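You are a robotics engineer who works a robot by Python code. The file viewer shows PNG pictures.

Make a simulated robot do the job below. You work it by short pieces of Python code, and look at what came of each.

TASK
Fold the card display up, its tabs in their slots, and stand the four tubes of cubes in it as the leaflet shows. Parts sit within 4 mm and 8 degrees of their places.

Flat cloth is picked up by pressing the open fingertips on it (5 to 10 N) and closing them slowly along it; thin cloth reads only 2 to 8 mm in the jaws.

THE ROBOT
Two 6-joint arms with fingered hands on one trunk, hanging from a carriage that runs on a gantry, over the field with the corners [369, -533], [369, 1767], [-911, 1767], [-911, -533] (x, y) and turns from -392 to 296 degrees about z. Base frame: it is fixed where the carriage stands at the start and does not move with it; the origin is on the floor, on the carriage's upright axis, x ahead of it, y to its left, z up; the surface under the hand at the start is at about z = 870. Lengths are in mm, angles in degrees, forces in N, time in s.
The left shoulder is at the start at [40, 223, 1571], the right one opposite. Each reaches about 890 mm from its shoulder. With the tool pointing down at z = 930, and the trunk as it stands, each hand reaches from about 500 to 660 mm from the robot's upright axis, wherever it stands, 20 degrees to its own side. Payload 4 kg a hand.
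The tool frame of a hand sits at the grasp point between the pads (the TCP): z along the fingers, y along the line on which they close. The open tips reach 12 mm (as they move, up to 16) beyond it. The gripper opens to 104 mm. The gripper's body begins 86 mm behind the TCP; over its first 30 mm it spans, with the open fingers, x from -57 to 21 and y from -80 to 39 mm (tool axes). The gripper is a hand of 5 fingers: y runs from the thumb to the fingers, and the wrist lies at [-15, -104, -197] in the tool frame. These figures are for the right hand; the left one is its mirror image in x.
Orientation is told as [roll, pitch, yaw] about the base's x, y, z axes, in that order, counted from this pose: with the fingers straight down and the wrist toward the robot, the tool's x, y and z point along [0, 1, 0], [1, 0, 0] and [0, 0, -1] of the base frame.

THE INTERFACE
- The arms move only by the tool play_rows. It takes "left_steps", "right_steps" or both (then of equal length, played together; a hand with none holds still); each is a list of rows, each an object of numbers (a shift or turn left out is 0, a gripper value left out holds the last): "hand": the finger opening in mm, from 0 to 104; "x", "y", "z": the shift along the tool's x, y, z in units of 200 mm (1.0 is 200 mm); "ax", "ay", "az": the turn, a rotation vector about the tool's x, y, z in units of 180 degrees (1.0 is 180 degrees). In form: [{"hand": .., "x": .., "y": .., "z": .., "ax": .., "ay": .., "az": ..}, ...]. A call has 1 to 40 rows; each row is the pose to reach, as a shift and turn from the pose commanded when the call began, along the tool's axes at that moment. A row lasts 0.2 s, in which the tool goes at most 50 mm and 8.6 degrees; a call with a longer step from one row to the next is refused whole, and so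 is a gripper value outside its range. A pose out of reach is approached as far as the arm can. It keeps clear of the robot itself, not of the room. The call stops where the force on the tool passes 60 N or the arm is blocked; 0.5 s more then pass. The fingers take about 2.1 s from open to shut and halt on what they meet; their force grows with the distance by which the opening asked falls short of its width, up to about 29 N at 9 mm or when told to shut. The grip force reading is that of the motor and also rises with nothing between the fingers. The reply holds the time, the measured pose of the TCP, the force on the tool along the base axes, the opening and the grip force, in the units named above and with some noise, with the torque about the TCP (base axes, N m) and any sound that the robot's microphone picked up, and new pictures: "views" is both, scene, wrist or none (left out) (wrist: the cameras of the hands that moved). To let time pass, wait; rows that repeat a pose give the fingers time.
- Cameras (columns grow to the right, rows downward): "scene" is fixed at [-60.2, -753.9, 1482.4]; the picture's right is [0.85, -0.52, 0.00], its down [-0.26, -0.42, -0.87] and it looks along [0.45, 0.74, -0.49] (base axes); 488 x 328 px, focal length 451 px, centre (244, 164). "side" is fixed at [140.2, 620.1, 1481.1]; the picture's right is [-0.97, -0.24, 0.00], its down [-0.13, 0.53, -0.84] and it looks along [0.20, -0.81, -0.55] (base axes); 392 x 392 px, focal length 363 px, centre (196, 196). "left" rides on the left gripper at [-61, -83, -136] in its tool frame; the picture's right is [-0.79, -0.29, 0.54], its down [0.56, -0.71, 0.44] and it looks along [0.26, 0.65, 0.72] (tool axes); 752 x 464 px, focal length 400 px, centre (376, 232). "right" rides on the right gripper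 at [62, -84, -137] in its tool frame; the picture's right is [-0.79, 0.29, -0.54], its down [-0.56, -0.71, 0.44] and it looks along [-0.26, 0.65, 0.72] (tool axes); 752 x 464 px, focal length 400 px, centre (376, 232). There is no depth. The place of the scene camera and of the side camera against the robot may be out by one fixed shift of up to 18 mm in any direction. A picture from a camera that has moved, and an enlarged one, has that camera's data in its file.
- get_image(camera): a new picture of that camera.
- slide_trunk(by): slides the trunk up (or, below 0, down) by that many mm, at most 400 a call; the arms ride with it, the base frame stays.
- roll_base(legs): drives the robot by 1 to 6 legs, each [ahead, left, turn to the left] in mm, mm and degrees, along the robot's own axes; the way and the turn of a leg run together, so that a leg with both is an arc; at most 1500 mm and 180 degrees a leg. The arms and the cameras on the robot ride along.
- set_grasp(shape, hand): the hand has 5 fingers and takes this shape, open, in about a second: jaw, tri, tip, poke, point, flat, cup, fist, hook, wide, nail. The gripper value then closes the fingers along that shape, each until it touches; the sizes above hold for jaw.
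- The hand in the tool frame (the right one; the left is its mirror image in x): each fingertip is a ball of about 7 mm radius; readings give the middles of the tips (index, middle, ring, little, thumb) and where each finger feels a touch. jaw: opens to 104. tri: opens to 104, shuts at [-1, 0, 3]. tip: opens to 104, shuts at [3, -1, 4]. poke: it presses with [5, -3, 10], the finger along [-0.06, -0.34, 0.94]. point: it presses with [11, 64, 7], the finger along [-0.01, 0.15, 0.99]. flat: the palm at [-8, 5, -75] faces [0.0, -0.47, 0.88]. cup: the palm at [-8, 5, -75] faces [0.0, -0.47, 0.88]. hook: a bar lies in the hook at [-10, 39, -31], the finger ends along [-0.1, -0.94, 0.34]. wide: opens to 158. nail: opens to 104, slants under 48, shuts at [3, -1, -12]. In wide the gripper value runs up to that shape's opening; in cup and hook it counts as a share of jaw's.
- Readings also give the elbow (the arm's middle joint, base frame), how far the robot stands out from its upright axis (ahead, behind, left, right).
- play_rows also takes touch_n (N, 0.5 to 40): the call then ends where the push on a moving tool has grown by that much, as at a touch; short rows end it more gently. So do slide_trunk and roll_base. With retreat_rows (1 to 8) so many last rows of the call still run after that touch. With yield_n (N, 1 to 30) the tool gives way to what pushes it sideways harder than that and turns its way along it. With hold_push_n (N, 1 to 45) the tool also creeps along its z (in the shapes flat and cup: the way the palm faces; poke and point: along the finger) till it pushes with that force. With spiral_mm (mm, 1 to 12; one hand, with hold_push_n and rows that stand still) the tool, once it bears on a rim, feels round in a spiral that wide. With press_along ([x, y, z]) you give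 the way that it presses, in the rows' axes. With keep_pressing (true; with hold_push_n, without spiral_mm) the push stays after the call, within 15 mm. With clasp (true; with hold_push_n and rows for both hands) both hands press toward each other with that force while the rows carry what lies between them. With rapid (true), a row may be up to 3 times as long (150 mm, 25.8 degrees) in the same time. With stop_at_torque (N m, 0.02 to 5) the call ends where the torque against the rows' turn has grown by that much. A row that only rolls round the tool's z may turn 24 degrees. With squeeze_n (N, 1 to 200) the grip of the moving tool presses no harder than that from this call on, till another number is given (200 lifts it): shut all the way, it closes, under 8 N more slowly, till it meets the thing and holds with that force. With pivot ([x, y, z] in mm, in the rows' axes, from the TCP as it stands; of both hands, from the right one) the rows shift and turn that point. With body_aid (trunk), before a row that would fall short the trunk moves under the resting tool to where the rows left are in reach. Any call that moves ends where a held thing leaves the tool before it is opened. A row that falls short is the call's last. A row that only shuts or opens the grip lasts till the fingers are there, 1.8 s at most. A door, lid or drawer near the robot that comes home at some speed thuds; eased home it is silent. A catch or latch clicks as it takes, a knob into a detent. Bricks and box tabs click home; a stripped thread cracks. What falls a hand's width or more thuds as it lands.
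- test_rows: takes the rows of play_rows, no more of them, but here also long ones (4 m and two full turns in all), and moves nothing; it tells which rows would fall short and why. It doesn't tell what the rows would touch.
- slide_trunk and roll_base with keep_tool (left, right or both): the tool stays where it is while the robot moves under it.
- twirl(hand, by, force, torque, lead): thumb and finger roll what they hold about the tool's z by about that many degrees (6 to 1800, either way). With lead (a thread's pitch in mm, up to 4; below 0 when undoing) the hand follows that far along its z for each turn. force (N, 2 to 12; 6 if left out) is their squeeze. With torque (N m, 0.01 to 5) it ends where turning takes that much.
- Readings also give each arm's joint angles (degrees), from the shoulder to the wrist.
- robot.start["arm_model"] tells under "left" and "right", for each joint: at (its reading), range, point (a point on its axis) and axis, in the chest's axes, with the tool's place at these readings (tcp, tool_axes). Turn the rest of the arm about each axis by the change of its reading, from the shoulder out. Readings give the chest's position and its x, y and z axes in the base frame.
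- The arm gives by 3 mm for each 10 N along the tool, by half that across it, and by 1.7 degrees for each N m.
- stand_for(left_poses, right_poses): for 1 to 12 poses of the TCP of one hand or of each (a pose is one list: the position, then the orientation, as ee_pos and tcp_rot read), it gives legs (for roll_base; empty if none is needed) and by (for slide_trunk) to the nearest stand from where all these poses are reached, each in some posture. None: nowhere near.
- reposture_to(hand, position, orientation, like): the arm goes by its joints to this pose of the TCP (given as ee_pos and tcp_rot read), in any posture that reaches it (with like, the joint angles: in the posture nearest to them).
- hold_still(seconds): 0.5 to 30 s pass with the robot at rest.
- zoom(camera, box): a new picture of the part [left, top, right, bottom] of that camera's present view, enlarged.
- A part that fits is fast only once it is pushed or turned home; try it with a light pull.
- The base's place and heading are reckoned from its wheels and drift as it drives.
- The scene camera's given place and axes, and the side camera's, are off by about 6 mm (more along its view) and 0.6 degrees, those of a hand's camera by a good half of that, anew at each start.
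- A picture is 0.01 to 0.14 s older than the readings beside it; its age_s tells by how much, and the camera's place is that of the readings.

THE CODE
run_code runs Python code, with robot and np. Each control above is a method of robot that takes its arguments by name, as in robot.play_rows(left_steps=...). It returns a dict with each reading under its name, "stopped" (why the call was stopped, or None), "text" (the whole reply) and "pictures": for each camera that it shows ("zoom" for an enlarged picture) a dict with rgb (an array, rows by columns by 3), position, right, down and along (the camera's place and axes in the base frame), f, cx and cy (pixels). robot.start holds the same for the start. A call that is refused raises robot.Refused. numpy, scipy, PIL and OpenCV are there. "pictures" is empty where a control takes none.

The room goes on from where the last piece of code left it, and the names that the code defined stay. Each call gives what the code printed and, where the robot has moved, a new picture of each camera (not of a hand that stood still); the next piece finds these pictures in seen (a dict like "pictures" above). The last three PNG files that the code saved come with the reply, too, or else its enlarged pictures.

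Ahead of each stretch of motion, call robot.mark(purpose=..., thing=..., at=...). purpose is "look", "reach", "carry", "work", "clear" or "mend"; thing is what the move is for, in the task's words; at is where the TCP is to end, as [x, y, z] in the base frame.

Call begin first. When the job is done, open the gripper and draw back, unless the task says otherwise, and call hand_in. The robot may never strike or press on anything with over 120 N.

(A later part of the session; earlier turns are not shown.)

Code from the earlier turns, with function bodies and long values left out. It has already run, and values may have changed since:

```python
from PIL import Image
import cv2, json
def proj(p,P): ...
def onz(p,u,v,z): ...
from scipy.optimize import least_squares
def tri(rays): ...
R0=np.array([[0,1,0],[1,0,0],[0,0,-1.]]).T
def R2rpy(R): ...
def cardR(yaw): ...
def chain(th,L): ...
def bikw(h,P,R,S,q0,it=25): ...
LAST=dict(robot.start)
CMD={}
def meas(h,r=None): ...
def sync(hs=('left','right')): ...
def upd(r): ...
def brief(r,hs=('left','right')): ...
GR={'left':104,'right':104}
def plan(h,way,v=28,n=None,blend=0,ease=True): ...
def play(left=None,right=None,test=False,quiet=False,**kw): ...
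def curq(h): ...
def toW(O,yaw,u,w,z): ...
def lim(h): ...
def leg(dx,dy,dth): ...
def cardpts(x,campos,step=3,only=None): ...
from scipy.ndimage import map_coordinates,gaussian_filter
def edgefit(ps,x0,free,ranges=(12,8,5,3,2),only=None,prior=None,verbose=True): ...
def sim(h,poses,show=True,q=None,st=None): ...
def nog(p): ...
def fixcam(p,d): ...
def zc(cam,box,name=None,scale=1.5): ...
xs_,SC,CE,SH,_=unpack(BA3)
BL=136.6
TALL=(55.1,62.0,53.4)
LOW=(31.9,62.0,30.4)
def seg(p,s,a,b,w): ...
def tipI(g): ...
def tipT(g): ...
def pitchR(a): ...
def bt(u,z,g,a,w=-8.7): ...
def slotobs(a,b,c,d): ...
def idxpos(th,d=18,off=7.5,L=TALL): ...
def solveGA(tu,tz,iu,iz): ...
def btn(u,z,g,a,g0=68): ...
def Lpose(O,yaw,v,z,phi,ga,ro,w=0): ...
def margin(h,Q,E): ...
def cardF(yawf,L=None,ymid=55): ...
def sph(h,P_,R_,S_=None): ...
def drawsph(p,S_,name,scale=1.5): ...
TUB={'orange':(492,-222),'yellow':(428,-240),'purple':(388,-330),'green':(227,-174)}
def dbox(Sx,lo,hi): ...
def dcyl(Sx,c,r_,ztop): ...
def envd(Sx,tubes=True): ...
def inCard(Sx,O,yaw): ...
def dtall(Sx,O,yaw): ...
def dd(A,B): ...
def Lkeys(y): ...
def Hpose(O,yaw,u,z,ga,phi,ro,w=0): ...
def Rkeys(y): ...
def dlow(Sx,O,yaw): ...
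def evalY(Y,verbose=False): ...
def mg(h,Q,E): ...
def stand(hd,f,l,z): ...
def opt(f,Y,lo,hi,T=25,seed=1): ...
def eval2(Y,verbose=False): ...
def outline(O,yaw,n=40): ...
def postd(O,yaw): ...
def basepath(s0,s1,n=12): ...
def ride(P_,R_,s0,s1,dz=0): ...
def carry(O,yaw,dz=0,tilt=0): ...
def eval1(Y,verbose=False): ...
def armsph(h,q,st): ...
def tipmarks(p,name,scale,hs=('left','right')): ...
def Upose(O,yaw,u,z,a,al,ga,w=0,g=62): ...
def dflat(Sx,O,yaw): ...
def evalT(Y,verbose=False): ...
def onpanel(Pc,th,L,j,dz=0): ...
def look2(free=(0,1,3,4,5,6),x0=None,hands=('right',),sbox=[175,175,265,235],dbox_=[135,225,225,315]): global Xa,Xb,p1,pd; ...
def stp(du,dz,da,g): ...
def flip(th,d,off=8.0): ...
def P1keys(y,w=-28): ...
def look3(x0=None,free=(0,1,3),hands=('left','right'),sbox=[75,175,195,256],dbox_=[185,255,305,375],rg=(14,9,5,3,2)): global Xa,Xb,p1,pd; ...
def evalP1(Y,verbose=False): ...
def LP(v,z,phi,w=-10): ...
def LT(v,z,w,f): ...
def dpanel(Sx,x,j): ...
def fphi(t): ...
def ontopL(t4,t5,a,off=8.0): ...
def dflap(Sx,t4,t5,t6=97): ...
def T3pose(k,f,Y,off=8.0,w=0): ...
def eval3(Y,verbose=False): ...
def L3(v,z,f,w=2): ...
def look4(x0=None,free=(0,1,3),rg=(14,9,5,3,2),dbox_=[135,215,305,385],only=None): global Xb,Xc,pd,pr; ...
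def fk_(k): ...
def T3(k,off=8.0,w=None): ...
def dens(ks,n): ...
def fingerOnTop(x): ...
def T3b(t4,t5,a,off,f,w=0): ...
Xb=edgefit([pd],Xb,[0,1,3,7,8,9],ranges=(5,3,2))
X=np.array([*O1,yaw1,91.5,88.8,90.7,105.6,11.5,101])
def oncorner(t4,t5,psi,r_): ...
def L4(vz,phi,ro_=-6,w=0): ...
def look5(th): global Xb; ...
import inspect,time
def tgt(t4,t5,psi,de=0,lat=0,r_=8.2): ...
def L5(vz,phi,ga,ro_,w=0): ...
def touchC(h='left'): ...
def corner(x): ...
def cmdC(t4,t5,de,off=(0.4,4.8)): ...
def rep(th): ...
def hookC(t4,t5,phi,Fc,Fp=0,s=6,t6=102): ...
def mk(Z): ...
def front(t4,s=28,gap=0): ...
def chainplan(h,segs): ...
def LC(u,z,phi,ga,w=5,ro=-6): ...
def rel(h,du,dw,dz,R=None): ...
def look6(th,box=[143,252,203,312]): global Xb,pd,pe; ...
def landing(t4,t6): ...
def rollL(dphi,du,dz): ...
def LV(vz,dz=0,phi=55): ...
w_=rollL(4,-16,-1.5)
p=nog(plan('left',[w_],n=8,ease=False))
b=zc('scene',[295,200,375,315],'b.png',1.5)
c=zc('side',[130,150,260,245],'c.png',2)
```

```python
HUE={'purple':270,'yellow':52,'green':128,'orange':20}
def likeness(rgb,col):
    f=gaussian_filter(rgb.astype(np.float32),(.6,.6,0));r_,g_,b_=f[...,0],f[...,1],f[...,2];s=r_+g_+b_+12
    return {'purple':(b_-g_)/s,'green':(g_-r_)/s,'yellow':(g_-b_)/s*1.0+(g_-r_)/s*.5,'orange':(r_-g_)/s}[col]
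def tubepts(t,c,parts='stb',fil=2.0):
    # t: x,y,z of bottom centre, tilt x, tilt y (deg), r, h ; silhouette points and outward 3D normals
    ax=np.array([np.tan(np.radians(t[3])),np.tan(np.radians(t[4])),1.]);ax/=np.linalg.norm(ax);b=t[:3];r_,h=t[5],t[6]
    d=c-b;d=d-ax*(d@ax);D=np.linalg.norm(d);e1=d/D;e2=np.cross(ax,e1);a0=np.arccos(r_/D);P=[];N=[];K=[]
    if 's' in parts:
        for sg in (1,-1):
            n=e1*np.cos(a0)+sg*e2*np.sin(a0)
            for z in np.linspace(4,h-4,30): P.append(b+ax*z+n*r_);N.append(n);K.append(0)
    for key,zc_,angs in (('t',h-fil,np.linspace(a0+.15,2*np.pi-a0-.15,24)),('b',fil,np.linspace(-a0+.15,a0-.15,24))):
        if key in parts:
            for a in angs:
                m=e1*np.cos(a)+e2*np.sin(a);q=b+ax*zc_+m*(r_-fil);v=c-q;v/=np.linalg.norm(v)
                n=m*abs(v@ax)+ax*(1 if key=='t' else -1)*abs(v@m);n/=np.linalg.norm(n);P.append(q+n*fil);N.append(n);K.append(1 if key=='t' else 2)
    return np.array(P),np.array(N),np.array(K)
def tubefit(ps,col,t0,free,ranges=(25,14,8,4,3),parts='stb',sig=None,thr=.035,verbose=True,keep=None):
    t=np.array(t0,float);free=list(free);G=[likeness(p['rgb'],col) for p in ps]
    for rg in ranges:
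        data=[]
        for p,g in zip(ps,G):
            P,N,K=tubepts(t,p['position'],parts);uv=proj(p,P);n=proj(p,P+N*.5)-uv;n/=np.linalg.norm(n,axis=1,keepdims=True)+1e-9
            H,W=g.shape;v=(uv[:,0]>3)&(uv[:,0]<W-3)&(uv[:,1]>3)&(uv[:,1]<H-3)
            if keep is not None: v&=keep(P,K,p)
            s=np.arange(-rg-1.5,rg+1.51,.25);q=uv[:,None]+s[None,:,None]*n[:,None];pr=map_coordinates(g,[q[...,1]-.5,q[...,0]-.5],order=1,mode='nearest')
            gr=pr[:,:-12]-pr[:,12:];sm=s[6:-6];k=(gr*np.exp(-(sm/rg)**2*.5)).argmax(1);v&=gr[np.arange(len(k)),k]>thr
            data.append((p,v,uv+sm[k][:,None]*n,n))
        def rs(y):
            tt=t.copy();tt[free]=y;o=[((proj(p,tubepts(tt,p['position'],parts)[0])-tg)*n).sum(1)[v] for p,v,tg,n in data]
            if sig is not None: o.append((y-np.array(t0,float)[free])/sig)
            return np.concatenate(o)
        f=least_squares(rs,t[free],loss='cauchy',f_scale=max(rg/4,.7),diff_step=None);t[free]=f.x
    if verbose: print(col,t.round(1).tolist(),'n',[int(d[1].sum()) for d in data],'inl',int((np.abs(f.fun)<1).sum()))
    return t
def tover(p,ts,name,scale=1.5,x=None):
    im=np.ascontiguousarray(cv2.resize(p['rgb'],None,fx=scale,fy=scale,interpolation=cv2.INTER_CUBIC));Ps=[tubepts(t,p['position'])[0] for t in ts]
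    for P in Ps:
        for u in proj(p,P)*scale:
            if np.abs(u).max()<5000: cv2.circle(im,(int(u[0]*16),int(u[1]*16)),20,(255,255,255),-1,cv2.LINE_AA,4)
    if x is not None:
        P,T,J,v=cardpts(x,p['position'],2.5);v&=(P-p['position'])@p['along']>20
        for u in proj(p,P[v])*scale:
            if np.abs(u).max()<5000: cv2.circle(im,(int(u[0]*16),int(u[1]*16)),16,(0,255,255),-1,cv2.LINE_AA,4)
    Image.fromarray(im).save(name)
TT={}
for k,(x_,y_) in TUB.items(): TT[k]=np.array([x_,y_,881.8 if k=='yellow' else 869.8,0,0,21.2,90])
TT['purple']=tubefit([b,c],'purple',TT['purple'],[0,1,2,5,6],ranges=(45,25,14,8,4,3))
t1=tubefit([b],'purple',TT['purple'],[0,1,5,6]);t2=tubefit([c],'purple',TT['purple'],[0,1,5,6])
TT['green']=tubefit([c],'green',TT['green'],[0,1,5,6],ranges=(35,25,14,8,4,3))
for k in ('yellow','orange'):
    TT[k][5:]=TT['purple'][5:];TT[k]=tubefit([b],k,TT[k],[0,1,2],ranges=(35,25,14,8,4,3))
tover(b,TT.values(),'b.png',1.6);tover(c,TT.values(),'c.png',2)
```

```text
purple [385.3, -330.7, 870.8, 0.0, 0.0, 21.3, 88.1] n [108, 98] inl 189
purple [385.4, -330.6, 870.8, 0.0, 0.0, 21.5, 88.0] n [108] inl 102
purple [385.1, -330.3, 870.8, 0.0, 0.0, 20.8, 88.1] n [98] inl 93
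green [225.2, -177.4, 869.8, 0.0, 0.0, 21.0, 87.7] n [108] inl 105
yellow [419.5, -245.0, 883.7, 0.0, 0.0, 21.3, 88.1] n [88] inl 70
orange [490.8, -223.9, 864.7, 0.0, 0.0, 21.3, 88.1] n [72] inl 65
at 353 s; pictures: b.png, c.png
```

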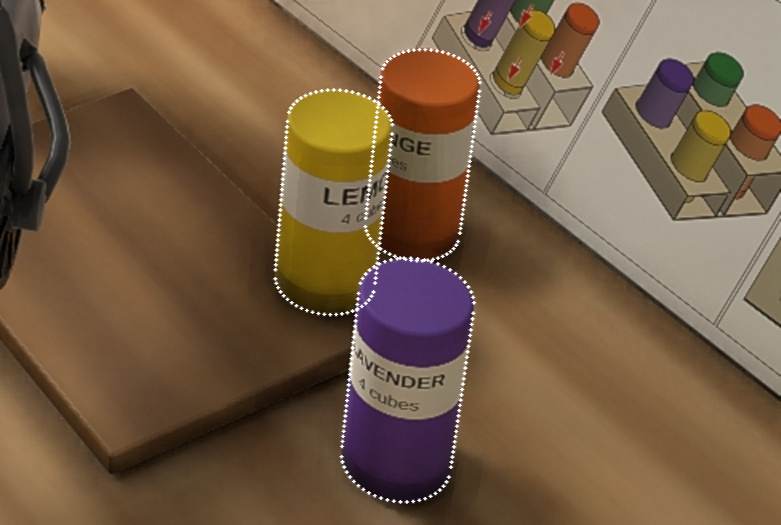

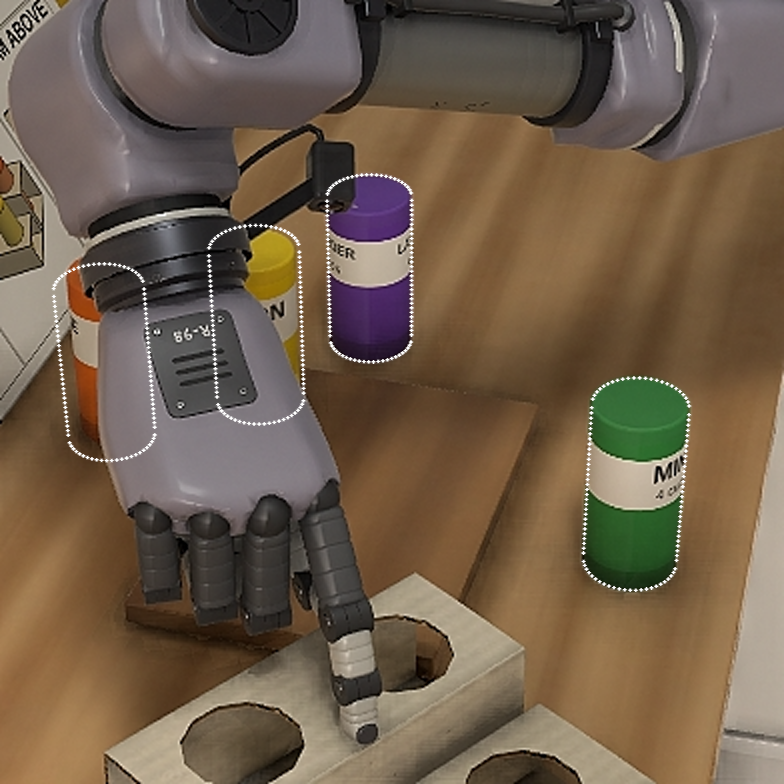

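```python
for k,z_ in (('yellow',882.3),('orange',870.3)):
    TT[k][2]=z_;TT[k]=tubefit([b],k,TT[k],[0,1],ranges=(14,8,4,3))
def holes(x):
    t,_=chain(x[4:7],TALL);l,_=chain(x[7:10],LOW);ct=(t[1]+t[2])/2;cl=(l[1]+l[2])/2
    return {k:toW(x[:3],x[3],u,w,z) for k,(u,w,z) in dict(purple=(BL-cl[0],-38.2,cl[1]),yellow=(BL-cl[0],38.2,cl[1]),green=(ct[0],-38.2,ct[1]),orange=(ct[0],38.2,ct[1])).items()}
HO=holes(X);print({k:v.round(1) for k,v in HO.items()})
def Rdown(y): return cardR(y)@R0
print(R2rpy(Rdown(40)),curq('right'),lim('right'))
S=np.array([(x_,y_,hd,cz) for x_ in (-100,-60,-20,20,60) for y_ in (-260,-186.5,-110,-40) for hd in (15,30,44.6,60) for cz in (1434,1480,1530)])
yaws=np.arange(-30,151,15);pts={**{'p'+k:(*TT[k][:2],TT[k][2]+71) for k in TT},**{'h'+k:(*HO[k][:2],944) for k in HO}}
t0=time.time();M={}
for k,P_ in pts.items():
    m=np.zeros((len(S),len(yaws)))
    for j,y_ in enumerate(yaws):
        q0=np.array([0,10,100,40,-90,-40.]);ms=[]
        for dz in (0,100):
            Qs,E=bikw('right',np.array(P_)+[0,0,dz],Rdown(y_),S,q0,25);q0=Qs
            L=lim('right').astype(float);mm=np.minimum(Qs-L[:,0],L[:,1]-Qs);mm[:,2]-=15;ms.append(mm.min(1)-E)
        m[:,j]=np.min(ms,0)
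    M[k]=m
best=np.min([m.max(1) for m in M.values()],0);o=np.argsort(-best)[:15];print(time.time()-t0)
for i in o: print(S[i],round(best[i],1),{k:(round(m[i].max()),int(yaws[m[i].argmax()])) for k,m in M.items()})
i=np.where((S[:,0]==-20)&(S[:,1]==-186.5)&(S[:,2]==44.6))[0]
for ii in i: print(S[ii],{k:(round(m[ii].max()),int(yaws[m[ii].argmax()])) for k,m in M.items()})
```

```text
yellow [420.6, -243.7, 882.3, 0.0, 0.0, 21.3, 88.1] n [89] inl 67
orange [485.1, -229.1, 870.3, 0.0, 0.0, 21.3, 88.1] n [72] inl 60
{'purple': array([280.5,  78. , 903.4]), 'yellow': array([237.9,  14.6, 903.4]), 'green': array([340.4,  37.7, 926. ]), 'orange': array([297.8, -25.7, 926. ])}
[ 0.  0. 40.] [ -2.8  -1.5 110.3  40.5 -96.9 -72.3] [[ -66.  170.]
 [ -11.  147.]
 [   2.  144.]
 [-164.  164.]
 [-115.  115.]
 [-172.  172.]]
17.054753065109253
[-100. -260.   60. 1530.] -2.2 {'porange': (36, 135), 'pyellow': (23, 150), 'ppurple': (3, -30), 'pgreen': (-2, 150), 'hpurple': (10, 150), 'hyellow': (8, 135), 'hgreen': (19, 135), 'horange': (19, 135)}
[-100.  -110.    44.6 1530. ] -3.4 {'porange': (37, 120), 'pyellow': (27, 135), 'ppurple': (14, 150), 'pgreen': (-3, 150), 'hpurple': (4, 135), 'hyellow': (5, 120), 'hgreen': (16, 120), 'horange': (12, 135)}
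[ -60. -260.   60. 1530.] -5.5 {'porange': (31, 150), 'pyellow': (15, 150), 'ppurple': (1, -30), 'pgreen': (-6, 150), 'hpurple': (4, 150), 'hyellow': (-5, 150), 'hgreen': (15, 135), 'horange': (14, 135)}
[-100.  -186.5   60.  1530. ] -6.3 {'porange': (33, 150), 'pyellow': (4, -30), 'ppurple': (1, -30), 'pgreen': (-6, 150), 'hpurple': (15, 135), 'hyellow': (9, 150), 'hgreen': (23, 135), 'horange': (13, 150)}
[ -60.  -186.5   60.  1530. ] -10.0 {'porange': (27, 150), 'pyellow': (2, -30), 'ppurple': (0, -30), 'pgreen': (-10, 150), 'hpurple': (10, 135), 'hyellow': (6, 150), 'hgreen': (17, 135), 'horange': (8, 150)}
[-100. -260.   60. 1480.] -10.3 {'porange': (30, 135), 'pyellow': (3, -30), 'ppurple': (-6, -30), 'pgreen': (-10, 150), 'hpurple': (10, 135), 'hyellow': (8, 135), 'hgreen': (19, 120), 'horange': (11, 135)}
[ -60. -260.   60. 1480.] -22.2 {'porange': (24, 150), 'pyellow': (0, -30), 'ppurple': (-8, -30), 'pgreen': (-20, 150), 'hpurple': (3, 150), 'hyellow': (-22, 150), 'hgreen': (14, 120), 'horange': (7, 135)}
[ -20.  -186.5   60.  1530. ] -29.0 {'porange': (13, 150), 'pyellow': (0, -30), 'ppurple': (-2, -30), 'pgreen': (-13, 150), 'hpurple': (3, 150), 'hyellow': (-29, 150), 'hgreen': (13, 135), 'horange': (5, 150)}
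[ -60.  -110.    44.6 1530. ] -40.3 {'porange': (31, 135), 'pyellow': (20, 150), 'ppurple': (2, -30), 'pgreen': (-8, 150), 'hpurple': (-40, 135), 'hyellow': (-36, 135), 'hgreen': (12, 120), 'horange': (7, 135)}
[-100. -260.   60. 1434.] -42.6 {'porange': (30, 150), 'pyellow': (-8, -15), 'ppurple': (-40, -15), 'pgreen': (-43, 150), 'hpurple': (7, 120), 'hyellow': (3, 120), 'hgreen': (15, 120), 'horange': (6, 135)}
[-100.  -110.    44.6 1480. ] -46.6 {'porange': (33, 120), 'pyellow': (23, 150), 'ppurple': (-47, 150), 'pgreen': (-11, 150), 'hpurple': (2, 120), 'hyellow': (-1, 120), 'hgreen': (12, 120), 'horange': (5, 135)}
[-100.   -40.    44.6 1530. ] -49.8 {'porange': (38, 120), 'pyellow': (28, 150), 'ppurple': (-50, 150), 'pgreen': (-3, 0), 'hpurple': (10, 120), 'hyellow': (2, 135), 'hgreen': (14, 135), 'horange': (10, 150)}
[-100.  -186.5   44.6 1530. ] -59.5 {'porange': (35, 120), 'pyellow': (25, 135), 'ppurple': (23, 150), 'pgreen': (1, 150), 'hpurple': (-54, 150), 'hyellow': (-60, 135), 'hgreen': (8, 135), 'horange': (10, 120)}
[ -60.  -110.    44.6 1480. ] -62.4 {'porange': (27, 135), 'pyellow': (1, 150), 'ppurple': (-56, 150), 'pgreen': (-38, 150), 'hpurple': (-56, 135), 'hyellow': (-62, 135), 'hgreen': (8, 120), 'horange': (-1, 135)}
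[-100.  -186.5   60.  1434. ] -66.2 {'porange': (-39, 150), 'pyellow': (-41, -30), 'ppurple': (-66, -30), 'pgreen': (-54, 150), 'hpurple': (6, 135), 'hyellow': (-6, 135), 'hgreen': (10, 135), 'horange': (0, 150)}
[ -20.  -186.5   44.6 1434. ] {'porange': (15, 150), 'pyellow': (1, 150), 'ppurple': (-36, -30), 'pgreen': (-86, 135), 'hpurple': (-257, 150), 'hyellow': (-381, 0), 'hgreen': (-79, 135), 'horange': (-103, 135)}
[ -20.  -186.5   44.6 1480. ] {'porange': (17, 135), 'pyellow': (6, 150), 'ppurple': (-8, -30), 'pgreen': (-43, 135), 'hpurple': (-212, 150), 'hyellow': (-341, 135), 'hgreen': (-60, 135), 'horange': (-67, 135)}
[ -20.  -186.5   44.6 1530. ] {'porange': (24, 135), 'pyellow': (12, 150), 'ppurple': (9, 150), 'pgreen': (-9, 135), 'hpurple': (-182, 150), 'hyellow': (-215, 135), 'hgreen': (-47, 135), 'horange': (-47, 135)}
at 353 s; pictures: none, as the robot has not moved
```

```python
S=np.array([(x_,y_,hd,cz) for x_ in (-280,-230,-180,-130) for y_ in (-260,-186.5,-110,-40,40) for hd in (0,15,30,44.6,60) for cz in (1434,1480,1530,1580)])
yaws=np.arange(-30,181,30)
def marg(Qs,E):
    L=lim('right').astype(float);mm=np.minimum(Qs-L[:,0],L[:,1]-Qs);mm[:,2]-=15;return mm.min(1)-E
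t0=time.time();M={}
for k,P_ in pts.items():
    m=np.zeros((len(S),len(yaws)))
    for j,y_ in enumerate(yaws):
        q0=np.array([0,10,90,40,-90,-40.]);q0=np.tile(q0,(len(S),1));q0[:,3]=(y_-S[:,2])*.5;q0[:,5]=-(y_-S[:,2]);ms=[]
        for dz in (0,100):
            Qs,E=bikw('right',np.array(P_)+[0,0,dz],Rdown(y_),S,q0,20);q0=Qs;ms.append(marg(Qs,E))
        m[:,j]=np.min(ms,0)
    M[k]=m
best=np.min([m.max(1) for m in M.values()],0);o=np.argsort(-best)[:25];print(time.time()-t0)
for i in o: print(S[i],round(best[i],1),{k:(round(m[i].max()),int(yaws[m[i].argmax()])) for k,m in M.items()})
```

```text
11.851837158203125
[-280.  -186.5   60.  1580. ] 24.0 {'porange': (31, 30), 'pyellow': (39, -30), 'ppurple': (24, -30), 'pgreen': (30, 150), 'hpurple': (27, 90), 'hyellow': (32, 120), 'hgreen': (34, 90), 'horange': (39, 120)}
[-230.   -40.    44.6 1580. ] 23.5 {'porange': (37, 0), 'pyellow': (35, -30), 'ppurple': (24, -30), 'pgreen': (25, 150), 'hpurple': (24, 120), 'hyellow': (25, 120), 'hgreen': (30, 90), 'horange': (34, 120)}
[-280. -260.   60. 1530.] 22.4 {'porange': (44, 30), 'pyellow': (44, 90), 'ppurple': (29, 120), 'pgreen': (25, 150), 'hpurple': (22, 90), 'hyellow': (28, 120), 'hgreen': (30, 90), 'horange': (33, 120)}
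[-280. -260.   60. 1580.] 21.4 {'porange': (27, 30), 'pyellow': (42, 60), 'ppurple': (34, -30), 'pgreen': (31, 150), 'hpurple': (21, 90), 'hyellow': (26, 120), 'hgreen': (23, 60), 'horange': (31, 90)}
[-230.  -186.5   60.  1580. ] 20.2 {'porange': (42, 0), 'pyellow': (30, -30), 'ppurple': (22, 120), 'pgreen': (20, 150), 'hpurple': (26, 120), 'hyellow': (28, 120), 'hgreen': (31, 90), 'horange': (34, 120)}
[-280.  -110.    44.6 1530. ] 20.0 {'porange': (37, 0), 'pyellow': (42, 60), 'ppurple': (30, -30), 'pgreen': (20, 120), 'hpurple': (21, 120), 'hyellow': (22, 90), 'hgreen': (27, 90), 'horange': (30, 90)}
[-280. -260.   60. 1480.] 17.7 {'porange': (44, 60), 'pyellow': (36, 120), 'ppurple': (21, 150), 'pgreen': (18, 150), 'hpurple': (26, 120), 'hyellow': (26, 120), 'hgreen': (32, 90), 'horange': (30, 120)}
[-230. -260.   60. 1580.] 17.7 {'porange': (43, 30), 'pyellow': (41, 90), 'ppurple': (33, 120), 'pgreen': (24, 150), 'hpurple': (18, 120), 'hyellow': (22, 120), 'hgreen': (25, 90), 'horange': (30, 120)}
[-230.  -110.    44.6 1580. ] 17.0 {'porange': (38, 30), 'pyellow': (38, 60), 'ppurple': (31, -30), 'pgreen': (23, 150), 'hpurple': (17, 120), 'hyellow': (20, 120), 'hgreen': (23, 90), 'horange': (28, 120)}
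[-280.   -40.    44.6 1530. ] 16.9 {'porange': (37, 0), 'pyellow': (39, 60), 'ppurple': (17, -30), 'pgreen': (25, 150), 'hpurple': (27, 90), 'hyellow': (26, 120), 'hgreen': (34, 90), 'horange': (29, 120)}
[-280.  -110.    44.6 1480. ] 16.8 {'porange': (43, 30), 'pyellow': (42, 90), 'ppurple': (25, 90), 'pgreen': (19, 150), 'hpurple': (20, 90), 'hyellow': (17, 120), 'hgreen': (28, 90), 'horange': (22, 90)}
[-230.   40.   30. 1580.] 16.8 {'porange': (18, 0), 'pyellow': (43, 30), 'ppurple': (42, -30), 'pgreen': (30, 120), 'hpurple': (17, 120), 'hyellow': (22, 90), 'hgreen': (23, 90), 'horange': (30, 90)}
[-230.  -110.    44.6 1530. ] 16.8 {'porange': (41, 60), 'pyellow': (43, 90), 'ppurple': (28, 120), 'pgreen': (17, 150), 'hpurple': (18, 120), 'hyellow': (20, 120), 'hgreen': (24, 90), 'horange': (24, 120)}
[-180.   -40.    44.6 1580. ] 16.5 {'porange': (38, 0), 'pyellow': (35, 90), 'ppurple': (17, 90), 'pgreen': (16, 150), 'hpurple': (20, 120), 'hyellow': (17, 120), 'hgreen': (28, 120), 'horange': (24, 120)}
[-180. -260.   60. 1580.] 16.0 {'porange': (37, 60), 'pyellow': (41, 120), 'ppurple': (34, 150), 'pgreen': (16, 150), 'hpurple': (17, 120), 'hyellow': (17, 120), 'hgreen': (24, 120), 'horange': (26, 120)}
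[-280.   -40.    44.6 1480. ] 16.0 {'porange': (45, 30), 'pyellow': (32, 90), 'ppurple': (16, 90), 'pgreen': (21, 150), 'hpurple': (22, 90), 'hyellow': (19, 120), 'hgreen': (31, 90), 'horange': (28, 120)}
[-180.  -186.5   60.  1580. ] 15.7 {'porange': (36, -30), 'pyellow': (31, 120), 'ppurple': (25, 150), 'pgreen': (16, 180), 'hpurple': (22, 120), 'hyellow': (21, 120), 'hgreen': (30, 120), 'horange': (25, 120)}
[-280.  -186.5   60.  1480. ] 15.6 {'porange': (35, -30), 'pyellow': (34, 120), 'ppurple': (21, 150), 'pgreen': (16, 180), 'hpurple': (27, 120), 'hyellow': (20, 120), 'hgreen': (33, 90), 'horange': (28, 120)}
[-280.   40.   30. 1480.] 15.6 {'porange': (35, 0), 'pyellow': (41, 30), 'ppurple': (36, 30), 'pgreen': (26, 120), 'hpurple': (21, 90), 'hyellow': (16, 90), 'hgreen': (25, 90), 'horange': (27, 90)}
[-230. -260.   60. 1530.] 15.3 {'porange': (39, 60), 'pyellow': (44, 120), 'ppurple': (29, 150), 'pgreen': (15, 150), 'hpurple': (22, 120), 'hyellow': (23, 120), 'hgreen': (29, 120), 'horange': (32, 120)}
[-230.  -186.5   60.  1530. ] 15.3 {'porange': (35, -30), 'pyellow': (31, 120), 'ppurple': (26, 150), 'pgreen': (15, 180), 'hpurple': (28, 120), 'hyellow': (19, 120), 'hgreen': (34, 120), 'horange': (25, 120)}
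[-280.   -40.    44.6 1580. ] 14.8 {'porange': (15, 0), 'pyellow': (43, 0), 'ppurple': (35, -30), 'pgreen': (30, 120), 'hpurple': (26, 120), 'hyellow': (30, 120), 'hgreen': (32, 90), 'horange': (34, 90)}
[-280.  -110.    44.6 1580. ] 14.6 {'porange': (15, 0), 'pyellow': (43, 30), 'ppurple': (40, -30), 'pgreen': (28, 120), 'hpurple': (19, 90), 'hyellow': (23, 120), 'hgreen': (25, 90), 'horange': (30, 90)}
[-180.   40.   30. 1580.] 14.5 {'porange': (38, 0), 'pyellow': (42, 60), 'ppurple': (35, -30), 'pgreen': (21, 120), 'hpurple': (15, 120), 'hyellow': (18, 120), 'hgreen': (22, 90), 'horange': (22, 90)}
[-280.  -186.5   44.6 1480. ] 14.1 {'porange': (44, 30), 'pyellow': (44, 90), 'ppurple': (43, 90), 'pgreen': (14, 120), 'hpurple': (15, 120), 'hyellow': (15, 90), 'hgreen': (20, 90), 'horange': (25, 90)}
at 353 s; pictures: none, as the robot has not moved
```

```python
S=np.array([(x_,y_,44.6,cz) for x_ in (-300,-270,-240,-210) for y_ in (-160,-130,-100,-70,-40) for cz in (1480,1510,1540,1570)])
yaws=np.arange(60,141,10);M={};QQ={}
for k,P_ in pts.items():
    m=np.zeros((len(S),len(yaws)))
    for j,y_ in enumerate(yaws):
        q0=np.array([0,10,90,40,-90,-40.]);q0=np.tile(q0,(len(S),1));q0[:,3]=(y_-S[:,2])*.5;q0[:,5]=-(y_-S[:,2]);ms=[]
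        for dz in (0,100):
            Qs,E=bikw('right',np.array(P_)+[0,0,dz],Rdown(y_),S,q0,20);q0=Qs;ms.append(marg(Qs,E));QQ[k,y_,dz]=Qs
        m[:,j]=np.min(ms,0)
    M[k]=m
sel=lambda k:(yaws>=95)&(yaws<=110) if k[0]=='h' else (yaws>=60)
best=np.min([m[:,sel(k)].max(1) for k,m in M.items()],0);o=np.argsort(-best)[:10]
for i in o: print(S[i],round(best[i],1))
i=o[0];print(yaws)
for k,m in M.items(): print(k,m[i].round(),QQ[k,100,0][i].round(),QQ[k,100,100][i].round())
```

```text
[-300.  -130.    44.6 1480. ] 20.9
[-270.  -100.    44.6 1510. ] 19.9
[-270.   -70.    44.6 1510. ] 19.7
[-240.   -70.    44.6 1540. ] 18.7
[-270.  -130.    44.6 1510. ] 18.6
[-240.  -100.    44.6 1540. ] 18.4
[-210.   -70.    44.6 1570. ] 18.1
[-300.  -160.    44.6 1480. ] 18.0
[-210.   -40.    44.6 1570. ] 17.1
[-240.   -40.    44.6 1540. ] 16.8
[ 60  70  80  90 100 110 120 130 140]
porange [   21. -1331.   -20.   -52.   -82.  -108.  -120.  -130.  -118.] [  36.   39.   32.   70.  -88. -100.] [ 40.  45.  38.  70. -91. -92.]
pyellow [  39.   44.   42.   33.   19. -883.  -24.  -51.  -63.] [ 30.  44.  36.  76. -80. -98.] [ 15.  56.  66.  89. -82. -77.]
ppurple [ -26.   12.   33.   37.   27.    8. -788.  -19.  -43.] [  13.   52.   44.   91.  -78. -101.] [ -7.  70.  69. 112. -70. -87.]
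pgreen [ 5.  8.  5.  1. 11. 14. 17. 20. 23.] [-19.  46. 103.  75. -57. -58.] [-35.  79. 118.  90. -33. -43.]
hpurple [13. 16. 18. 19. 20. 21. 17. 12.  8.] [ 24.   9.  71.  41. -75. -62.] [ 24.  11.  88.  41. -89. -50.]
hyellow [16. 17. 19. 21. 24. 21. 16. 10.  4.] [  9.  14.  89.  45. -77. -57.] [ 10.  18. 105.  47. -89. -44.]
hgreen [   22.    24.    26.    27.    27.    23.    18.   -22. -1466.] [ 30.  16.  58.  48. -74. -69.] [ 28.  20.  79.  50. -87. -56.]
horange [21. 23. 25. 28. 30. 24. 18. 12.  5.] [ 14.  23.  80.  54. -76. -62.] [ 13.  29.  97.  58. -85. -48.]
at 353 s; pictures: none, as the robot has not moved
```

```python
ST=np.array([-250,-100,44.6,1530.]);S=ST[None];yaws=np.arange(10,151,10);print(yaws)
for k,P_ in pts.items():
    m=[];qs=[]
    for y_ in yaws:
        q0=np.array([[15,25,70,(y_-44.6)*.9,-80,-(y_-44.6)]]);ms=[]
        for dz in (0,110):
            Qs,E=bikw('right',np.array(P_)+[0,0,dz],Rdown(y_),S,q0,40);q0=Qs;ms.append(marg(Qs,E)[0])
        m.append(min(ms))
    print(k,np.round(m).astype(int))
print(LAST['right_mean force'],LAST['left_mean force'],CMD['right'][0],meas('right')[0])
```

```text
[ 10  20  30  40  50  60  70  80  90 100 110 120 130 140 150]
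porange [  41   41   42   44   39   30   14 -652 -452  -52  -79 -101 -117 -130 -138]
pyellow [  26   27   28   29   30   33   38   43   39   29   15 -446  -13  -31  -37]
ppurple [ -36  -19  -20  -29 -160  -80  -84    9   26   29   18   -3 -714 -742 -741]
pgreen [ 2  2  2  2  3  5  6  7  7  8 10 13 15 17 19]
hpurple [-45 -25   0   5   8  12  14  16  18  19  20  19  14   9   4]
hyellow [-44 -20   3   7  11  12  12  13  15  17  20  21  14   8  -2]
hgreen [    9    12    14    16    19    21    23    25    26    27    27    21    15     5 -1256]
horange [12 14 17 16 16 16 17 19 22 25 28 24 17 10  3]
[1.14, -1.81, 18.77] [-7.14, 3.81, 11.83] [346.  -24.  926.1] [346.3 -23.4 926.9]
at 353 s; pictures: none, as the robot has not moved
```

```python
pl_=nog(chainplan('left',[([rel('left',-2,0,14)],dict(n=4,ease=False)),([rel('left',0,0,45),rel('left',45,-10,75)],dict(n=8,blend=10))]))
p0=(*CMD['right'],None)
pr_=[p0]*4+nog(chainplan('right',[([rel('right',1,0,10)],dict(n=4,ease=False)),([rel('right',1,0,55)],dict(n=4))]))
print(sim('left',pl_,show=False)[-1].round(),sim('right',pr_,show=False)[-1].round())
robot.mark(purpose='clear',thing='card display',at=pr_[-1][0].tolist())
r=play(left=pl_,right=pr_)
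look6((91.4,88.2,91.5))
```

```text
[-10.   3. 110.  69. -82. -72.   0.   1.] [  -1.   -2.  119.   40. -105.  -66.    0.    1.]
left off target [1.1 0.4 0.7] 0.3
right off target [-0.3 -0.9 -8.5] 1.8
t 356.8 stopped: None
  left [185.6, 115.4, 946.5] [-3.5, -30.7, -30.3] F [-0.3, 0.6, -0.5] M [0.02, 0.01, -0.01] w 0.0 gf 0.1 q [-9.0, 2.8, 0.0, 109.8, 68.4, -82.3, -71.7]
  right [344.9, -24.3, 972.6] [-0.6, -3.1, 125.5] F [1.0, -0.7, -0.1] M [0.02, 0.03, -0.02] w 95.9 gf 0.0 q [-1.3, -4.2, 0.0, 118.1, 36.6, -105.4, -67.7]
  | left joints allow a turn about the tool's z of: [50.0, -40.0]
  | right joints allow a turn about the tool's z of: [30.0, -10.0]
  | robot x, y, heading: [-18.8, -186.5, 44.6]
  | chest position: [-19.1, -188.1, 1434.4]
left [149.9  -9.1 108. ] F [ 8.1  0.8 11.8]
right [ 56.2  -0.5 104.6] F [-2.   0.9 18.8]
Traceback (most recent call last):
  File "code26", line 34, in cardpts
    segs,c,Rc=cardsegs(x,campos,only);P=[];T=[];J=[]
              ~~~~~~~~^^^^^^^^^^^^^^^
  File "code26", line 18, in cardsegs
    for j,(o,d,n,L,ls) in enumerate(panels(x[4:7],x[7:10])):
                                    ~~~~~~^^^^^^^^^^^^^^^^
  File "code26", line 14, in panels
    out.append((o,d,n,L[k],[[],holes(L[k]/2),[endline(L[k])]][k]));o=o+d*L[k]
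                               ~~~~~^^^^^^^^
  File "code224", line 4, in holes
    t,_=chain(x[4:7],TALL);l,_=chain(x[7:10],LOW);ct=(t[1]+t[2])/2;cl=(l[1]+l[2])/2
              ~^^^^^
TypeError: 'float' object is not subscriptable
at 357 s; pictures: scene, right, left, side, 562_zoom.png, 563_zoom.png
```

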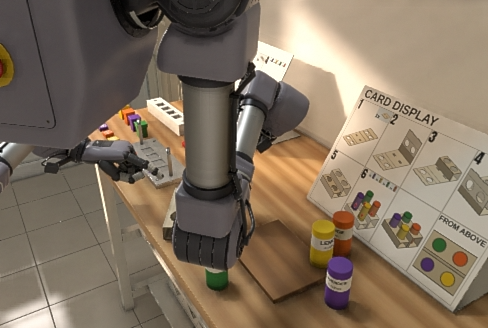

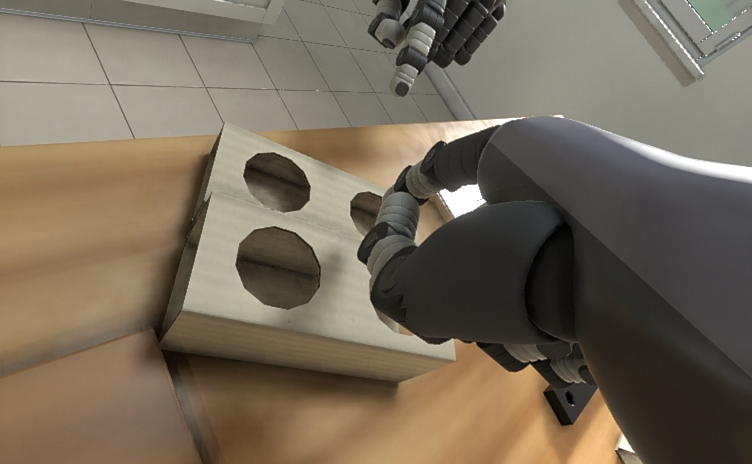

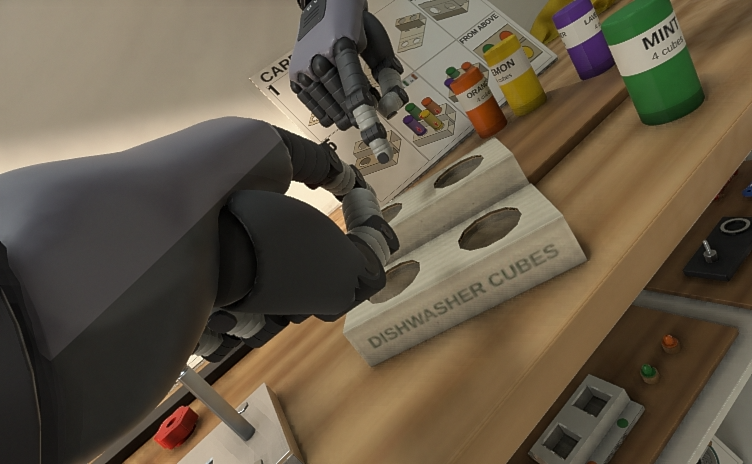

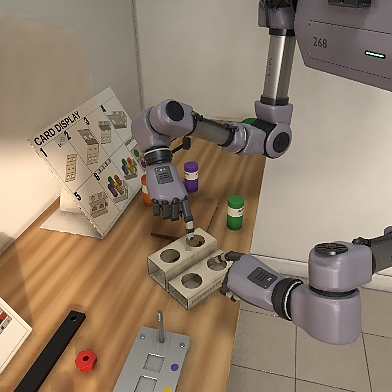

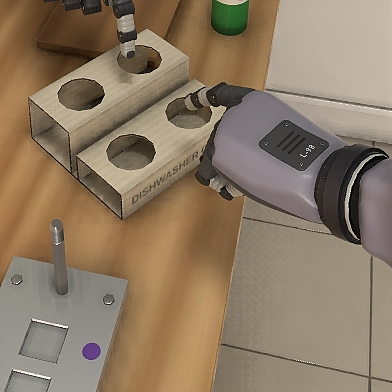

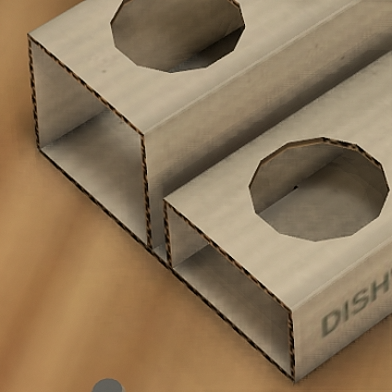

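```python
holesW=holes
def holes(c):
    a=np.radians(15+30*np.arange(13));return [np.c_[c+22.85*np.cos(a),w+22.85*np.sin(a)] for w in (-38.2,38.2)]
for k in ('left_mean force','right_mean force'): LAST.pop(k,None)
look6((91.4,88.2,91.5));X[:]=Xb
lg=leg(ST[0]+18.8,ST[1]+186.5,0);print(lg,ST[3]-LAST['chest position'][2])
```

```text
left [149.9  -9.1 108. ] F [ 0.6 -0.3 -0.5]
right [ 56.2  -0.5 104.6] F [-1.2  0.  -0.1]
fit [346.1, -12.6, 871.3, 146.0, 91.5, 89.2, 89.5, 91.5, 88.2, 90.6] n 441 inl 402
fit [346.2, -12.4, 871.3, 146.0, 91.7, 89.0, 89.5, 91.4, 88.2, 91.6] n 247 inl 223
(array([-13.6,  76.2]), np.float64(-8.9)) tab 74.5 -1.1 [[136.6, 0.0], [135.8, 31.9], [73.8, 32.3], [74.4, 1.9]]
[-103.88418274903684, 223.92803883070275, 0.0] 95.59999999999991
at 357 s; pictures: b.png, e.png
```

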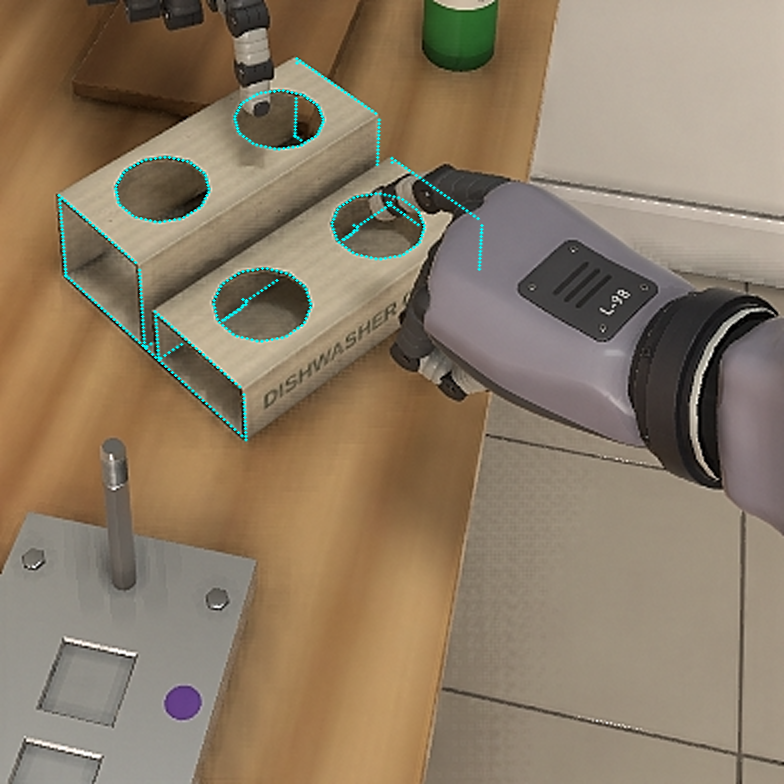

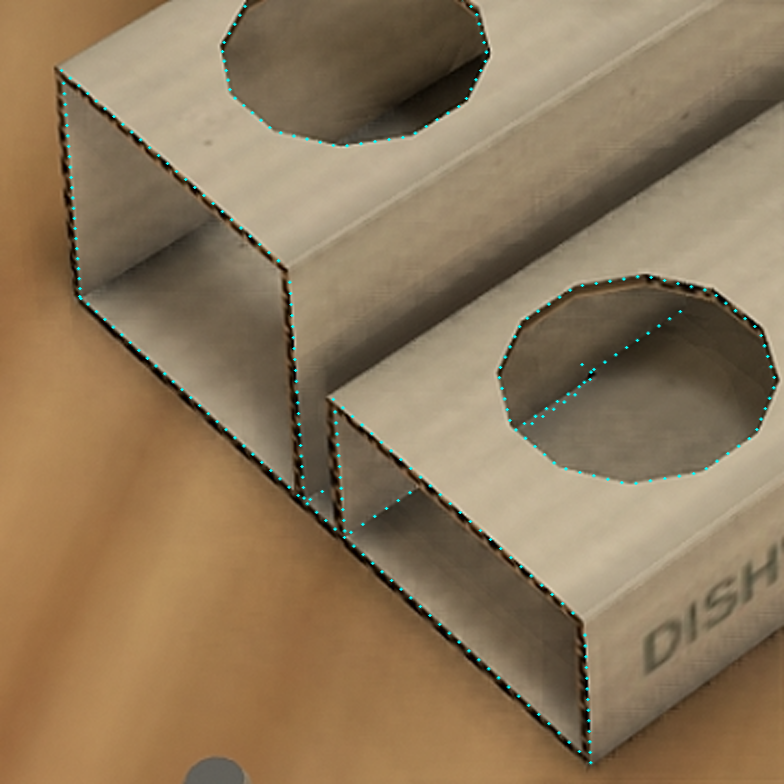

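```python
Ppre=np.r_[TT['purple'][:2],1010]
robot.mark(purpose='reach',thing='purple tube of cubes',at=Ppre.tolist())
r=upd(robot.slide_trunk(by=96));print(r['stopped'])
r=upd(robot.roll_base(legs=[lg]));brief(r)
r=upd(robot.set_grasp(shape='tri',hand='right'));sync();GR['right']=104;brief(r,('right',));print(LAST['right_fingertips'])
```

```text
None
t 360.6 stopped: None
  left [-42.4, 202.9, 1042.3] [-3.7, -30.8, -30.4] F [0.2, -0.2, 0.0] M [0.02, 0.01, -0.01] w 0.0 gf 0.1 q [-8.9, 2.9, 0.0, 109.8, 68.4, -82.3, -71.7]
  right [114.9, 63.0, 1069.7] [-0.7, -3.0, 125.1] F [0.2, 0.1, 0.0] M [0.02, 0.0, 0.01] w 95.9 gf 0.0 q [-1.3, -4.3, 0.0, 118.0, 36.5, -105.4, -67.7]
  | robot x, y, heading: [-251.3, -97.8, 44.2]
  | chest position: [-248.3, -100.7, 1528.7]
t 361.5 stopped: None
  right [114.5, 63.0, 1069.6] [-0.7, -3.0, 125.1] F [0.3, -0.3, -1.3] M [0.0, 0.02, 0.0] w 98.1 gf 0.2 q [-1.3, -4.3, 0.0, 118.0, 36.5, -105.4, -67.7]
  | robot x, y, heading: [-251.8, -97.6, 44.2]
  | chest position: [-248.7, -100.5, 1528.7]
[[11.2, 57.2, 3.0], [-10.2, 55.9, 3.1], [-26.6, -8.3, -55.3], [-42.1, -9.9, -62.3], [0.9, -54.9, 2.8]]
at 362 s; pictures: scene, right, left, side
```

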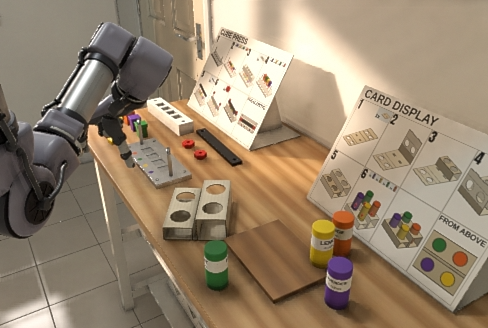

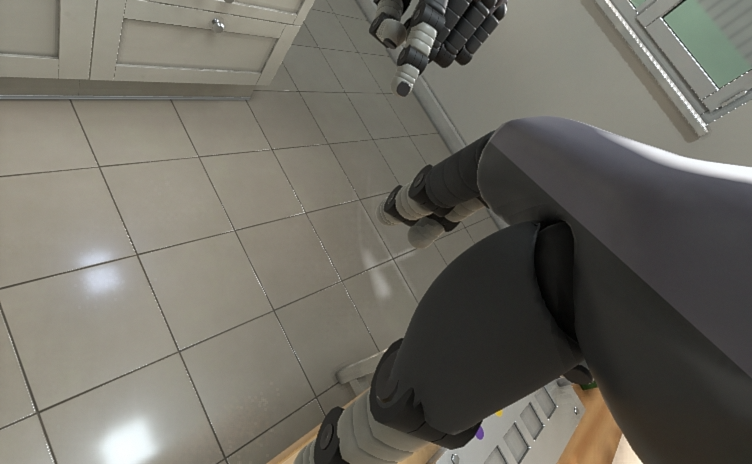

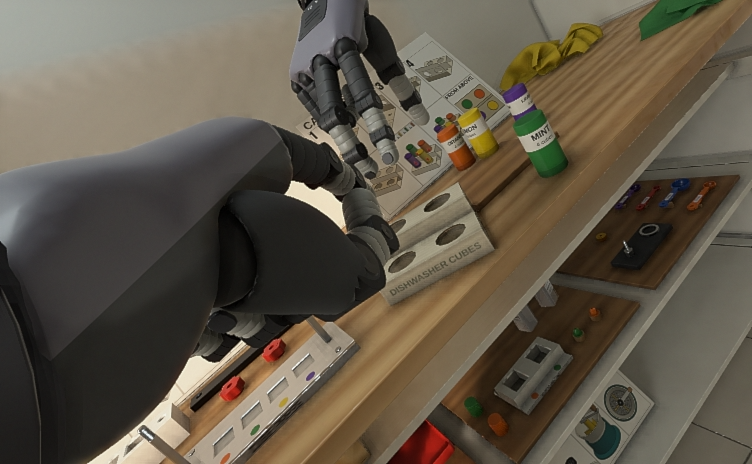

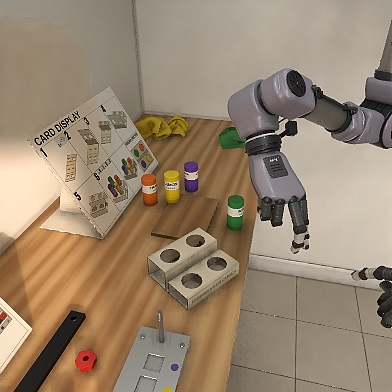

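```python
b=zc('scene',[295,200,375,315]);c=zc('side',[135,150,255,240]);g_=zc('scene',[155,170,255,300])
for k in ('purple','yellow','orange'): TT[k]=tubefit([b,c],k,TT[k],[0,1,2],ranges=(12,8,4,3))
TT['green'][5:]=TT['purple'][5:];TT['green']=tubefit([g_,c],'green',TT['green'],[0,1,2],ranges=(12,8,4,3))
pd=zc('side',[140,220,250,320]);Xs=edgefit([g_],X,[0,1,3],ranges=(8,5,3,2));Xd=edgefit([pd],X,[0,1,3],ranges=(5,3,2));Xj=edgefit([pd,g_],X,[0,1,2,3],ranges=(5,3,2))
pl=zc('left',[370,70,600,310]);Xl=edgefit([pl],X,[0,1,2,3],ranges=(20,12,8,5,3,2));Xl2=edgefit([pl],Xl*[1,1,0,1,1,1,1,1,1,1]+np.r_[0,0,871.3,np.zeros(7)],[0,1,3],ranges=(8,5,3,2))
tl=[tubefit([pl],k,TT[k],[0,1],ranges=(20,12,8,4,3)) for k in ('green','yellow')]
tover(pl,tl,'l.png',1.6,Xl);tover(g_,[TT['green']],'s.png',1.6,Xj)
pz=zc('side',[250,185,330,265]);tipmarks(pz,'t.png',2,('right',))
```

```text
purple [385.3, -330.7, 870.7, 0.0, 0.0, 21.3, 88.1] n [108, 108] inl 200
yellow [420.8, -243.6, 882.4, 0.0, 0.0, 21.3, 88.1] n [88, 92] inl 160
orange [485.5, -228.8, 870.4, 0.0, 0.0, 21.3, 88.1] n [72, 95] inl 151
green [225.1, -175.5, 870.6, 0.0, 0.0, 21.3, 88.1] n [108, 108] inl 205
fit [345.7, -12.0, 871.3, 146.0, 91.7, 89.0, 89.5, 91.4, 88.2, 91.6] n 467 inl 444
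fit [346.2, -12.6, 871.3, 146.0, 91.7, 89.0, 89.5, 91.4, 88.2, 91.6] n 458 inl 447
fit [346.0, -12.3, 871.5, 145.9, 91.7, 89.0, 89.5, 91.4, 88.2, 91.6] n 925 inl 880
fit [348.2, -13.9, 870.6, 146.0, 91.7, 89.0, 89.5, 91.4, 88.2, 91.6] n 323 inl 288
fit [346.7, -13.1, 871.3, 146.0, 91.7, 89.0, 89.5, 91.4, 88.2, 91.6] n 320 inl 286
green [224.5, -175.2, 870.6, 0.0, 0.0, 21.3, 88.1] n [108] inl 105
yellow [415.4, -239.9, 882.4, 0.0, 0.0, 21.3, 88.1] n [93] inl 80
at 362 s; pictures: l.png, s.png, t.png
```

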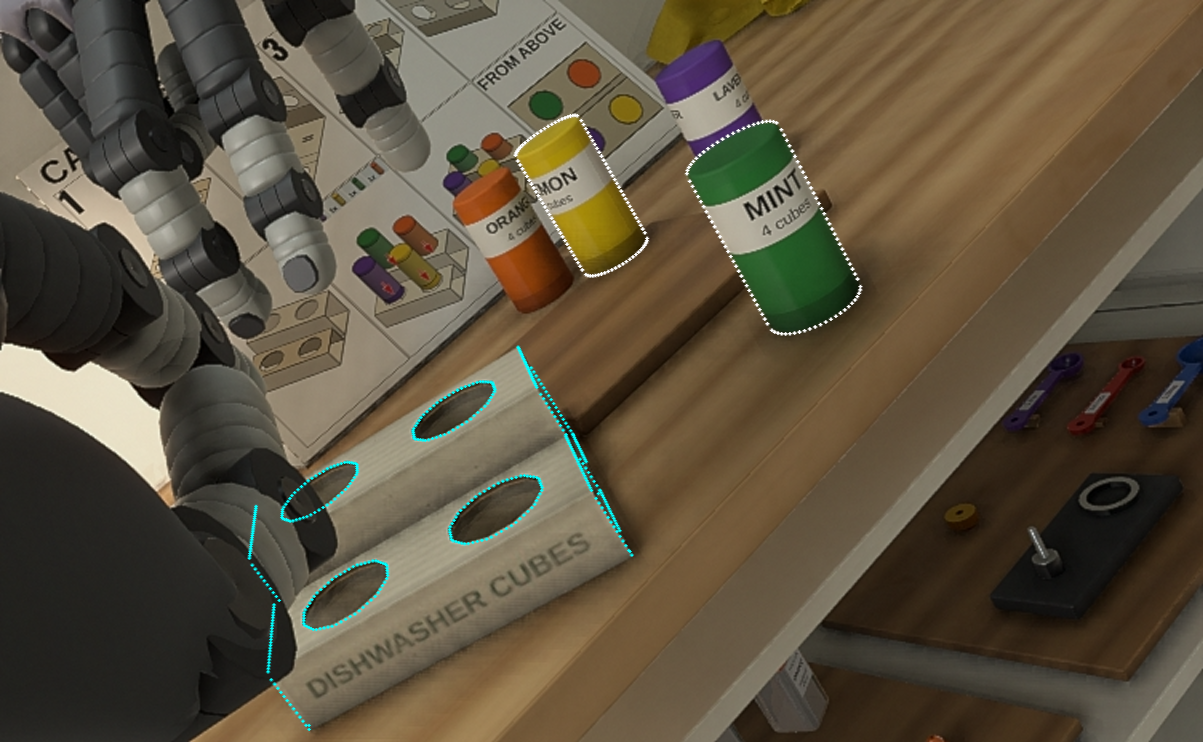

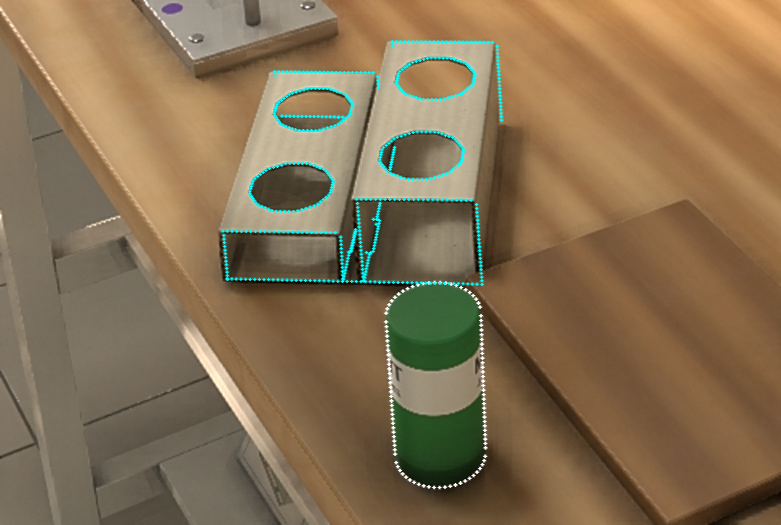

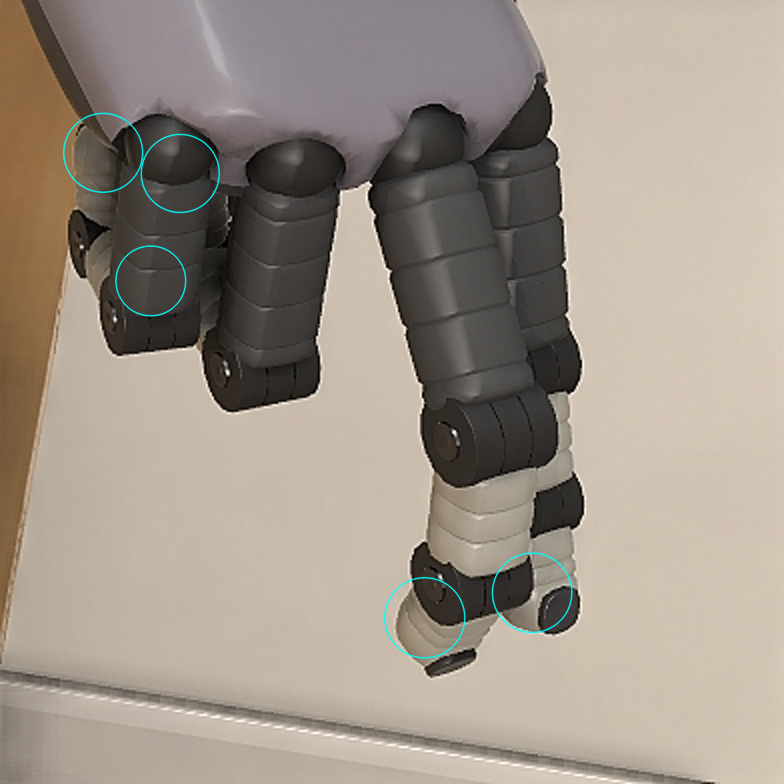

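```python
X[:4]=(346.0,-12.3,871.3,146.0);O1=X[:3].copy();yaw1=X[3]
DR=np.array([2.,0,0])
def checkpath(p,carry=False,skip=()):
    Q=sim('right',p,show=False);L=lim('right');m=np.minimum(Q[:,:6]-L[:,0],L[:,1]-Q[:,:6])
    print('rows',len(p),'joint margins',m.min(0).round(),'ik err',Q[:,6].max().round(1),'max step',Q[:,7].max().round(1),'end q',Q[-1,:6].round())
    return Q
def top(k): return TT[k][2]+TT[k][6]-.5
Pg=np.r_[TT['purple'][:2],top('purple')-15]+DR
way=[(np.r_[Pg[:2]+[-45,60],1030],Rdown(98),76),(Pg+[0,0,42],Rdown(95),72)]
p=plan('right',way,v=38,blend=35);Q=checkpath(p);r=play(right=p,test=True)
```

```text
rows 15 joint margins [35.  8. 23. 49. 10. 78.] ik err 0.2 max step 10.7 end q [-12.  60.  64. 109. -63. -94.]
every row is in reach
right fingertips at the last pose, as now bent (base frame): [[373.0, -275.0, 981.0], [394.0, -273.0, 981.0], [416.0, -337.0, 1041.0], [432.0, -337.0, 1047.0], [394.0, -389.0, 983.0]]
at 362 s; pictures: scene, side
```

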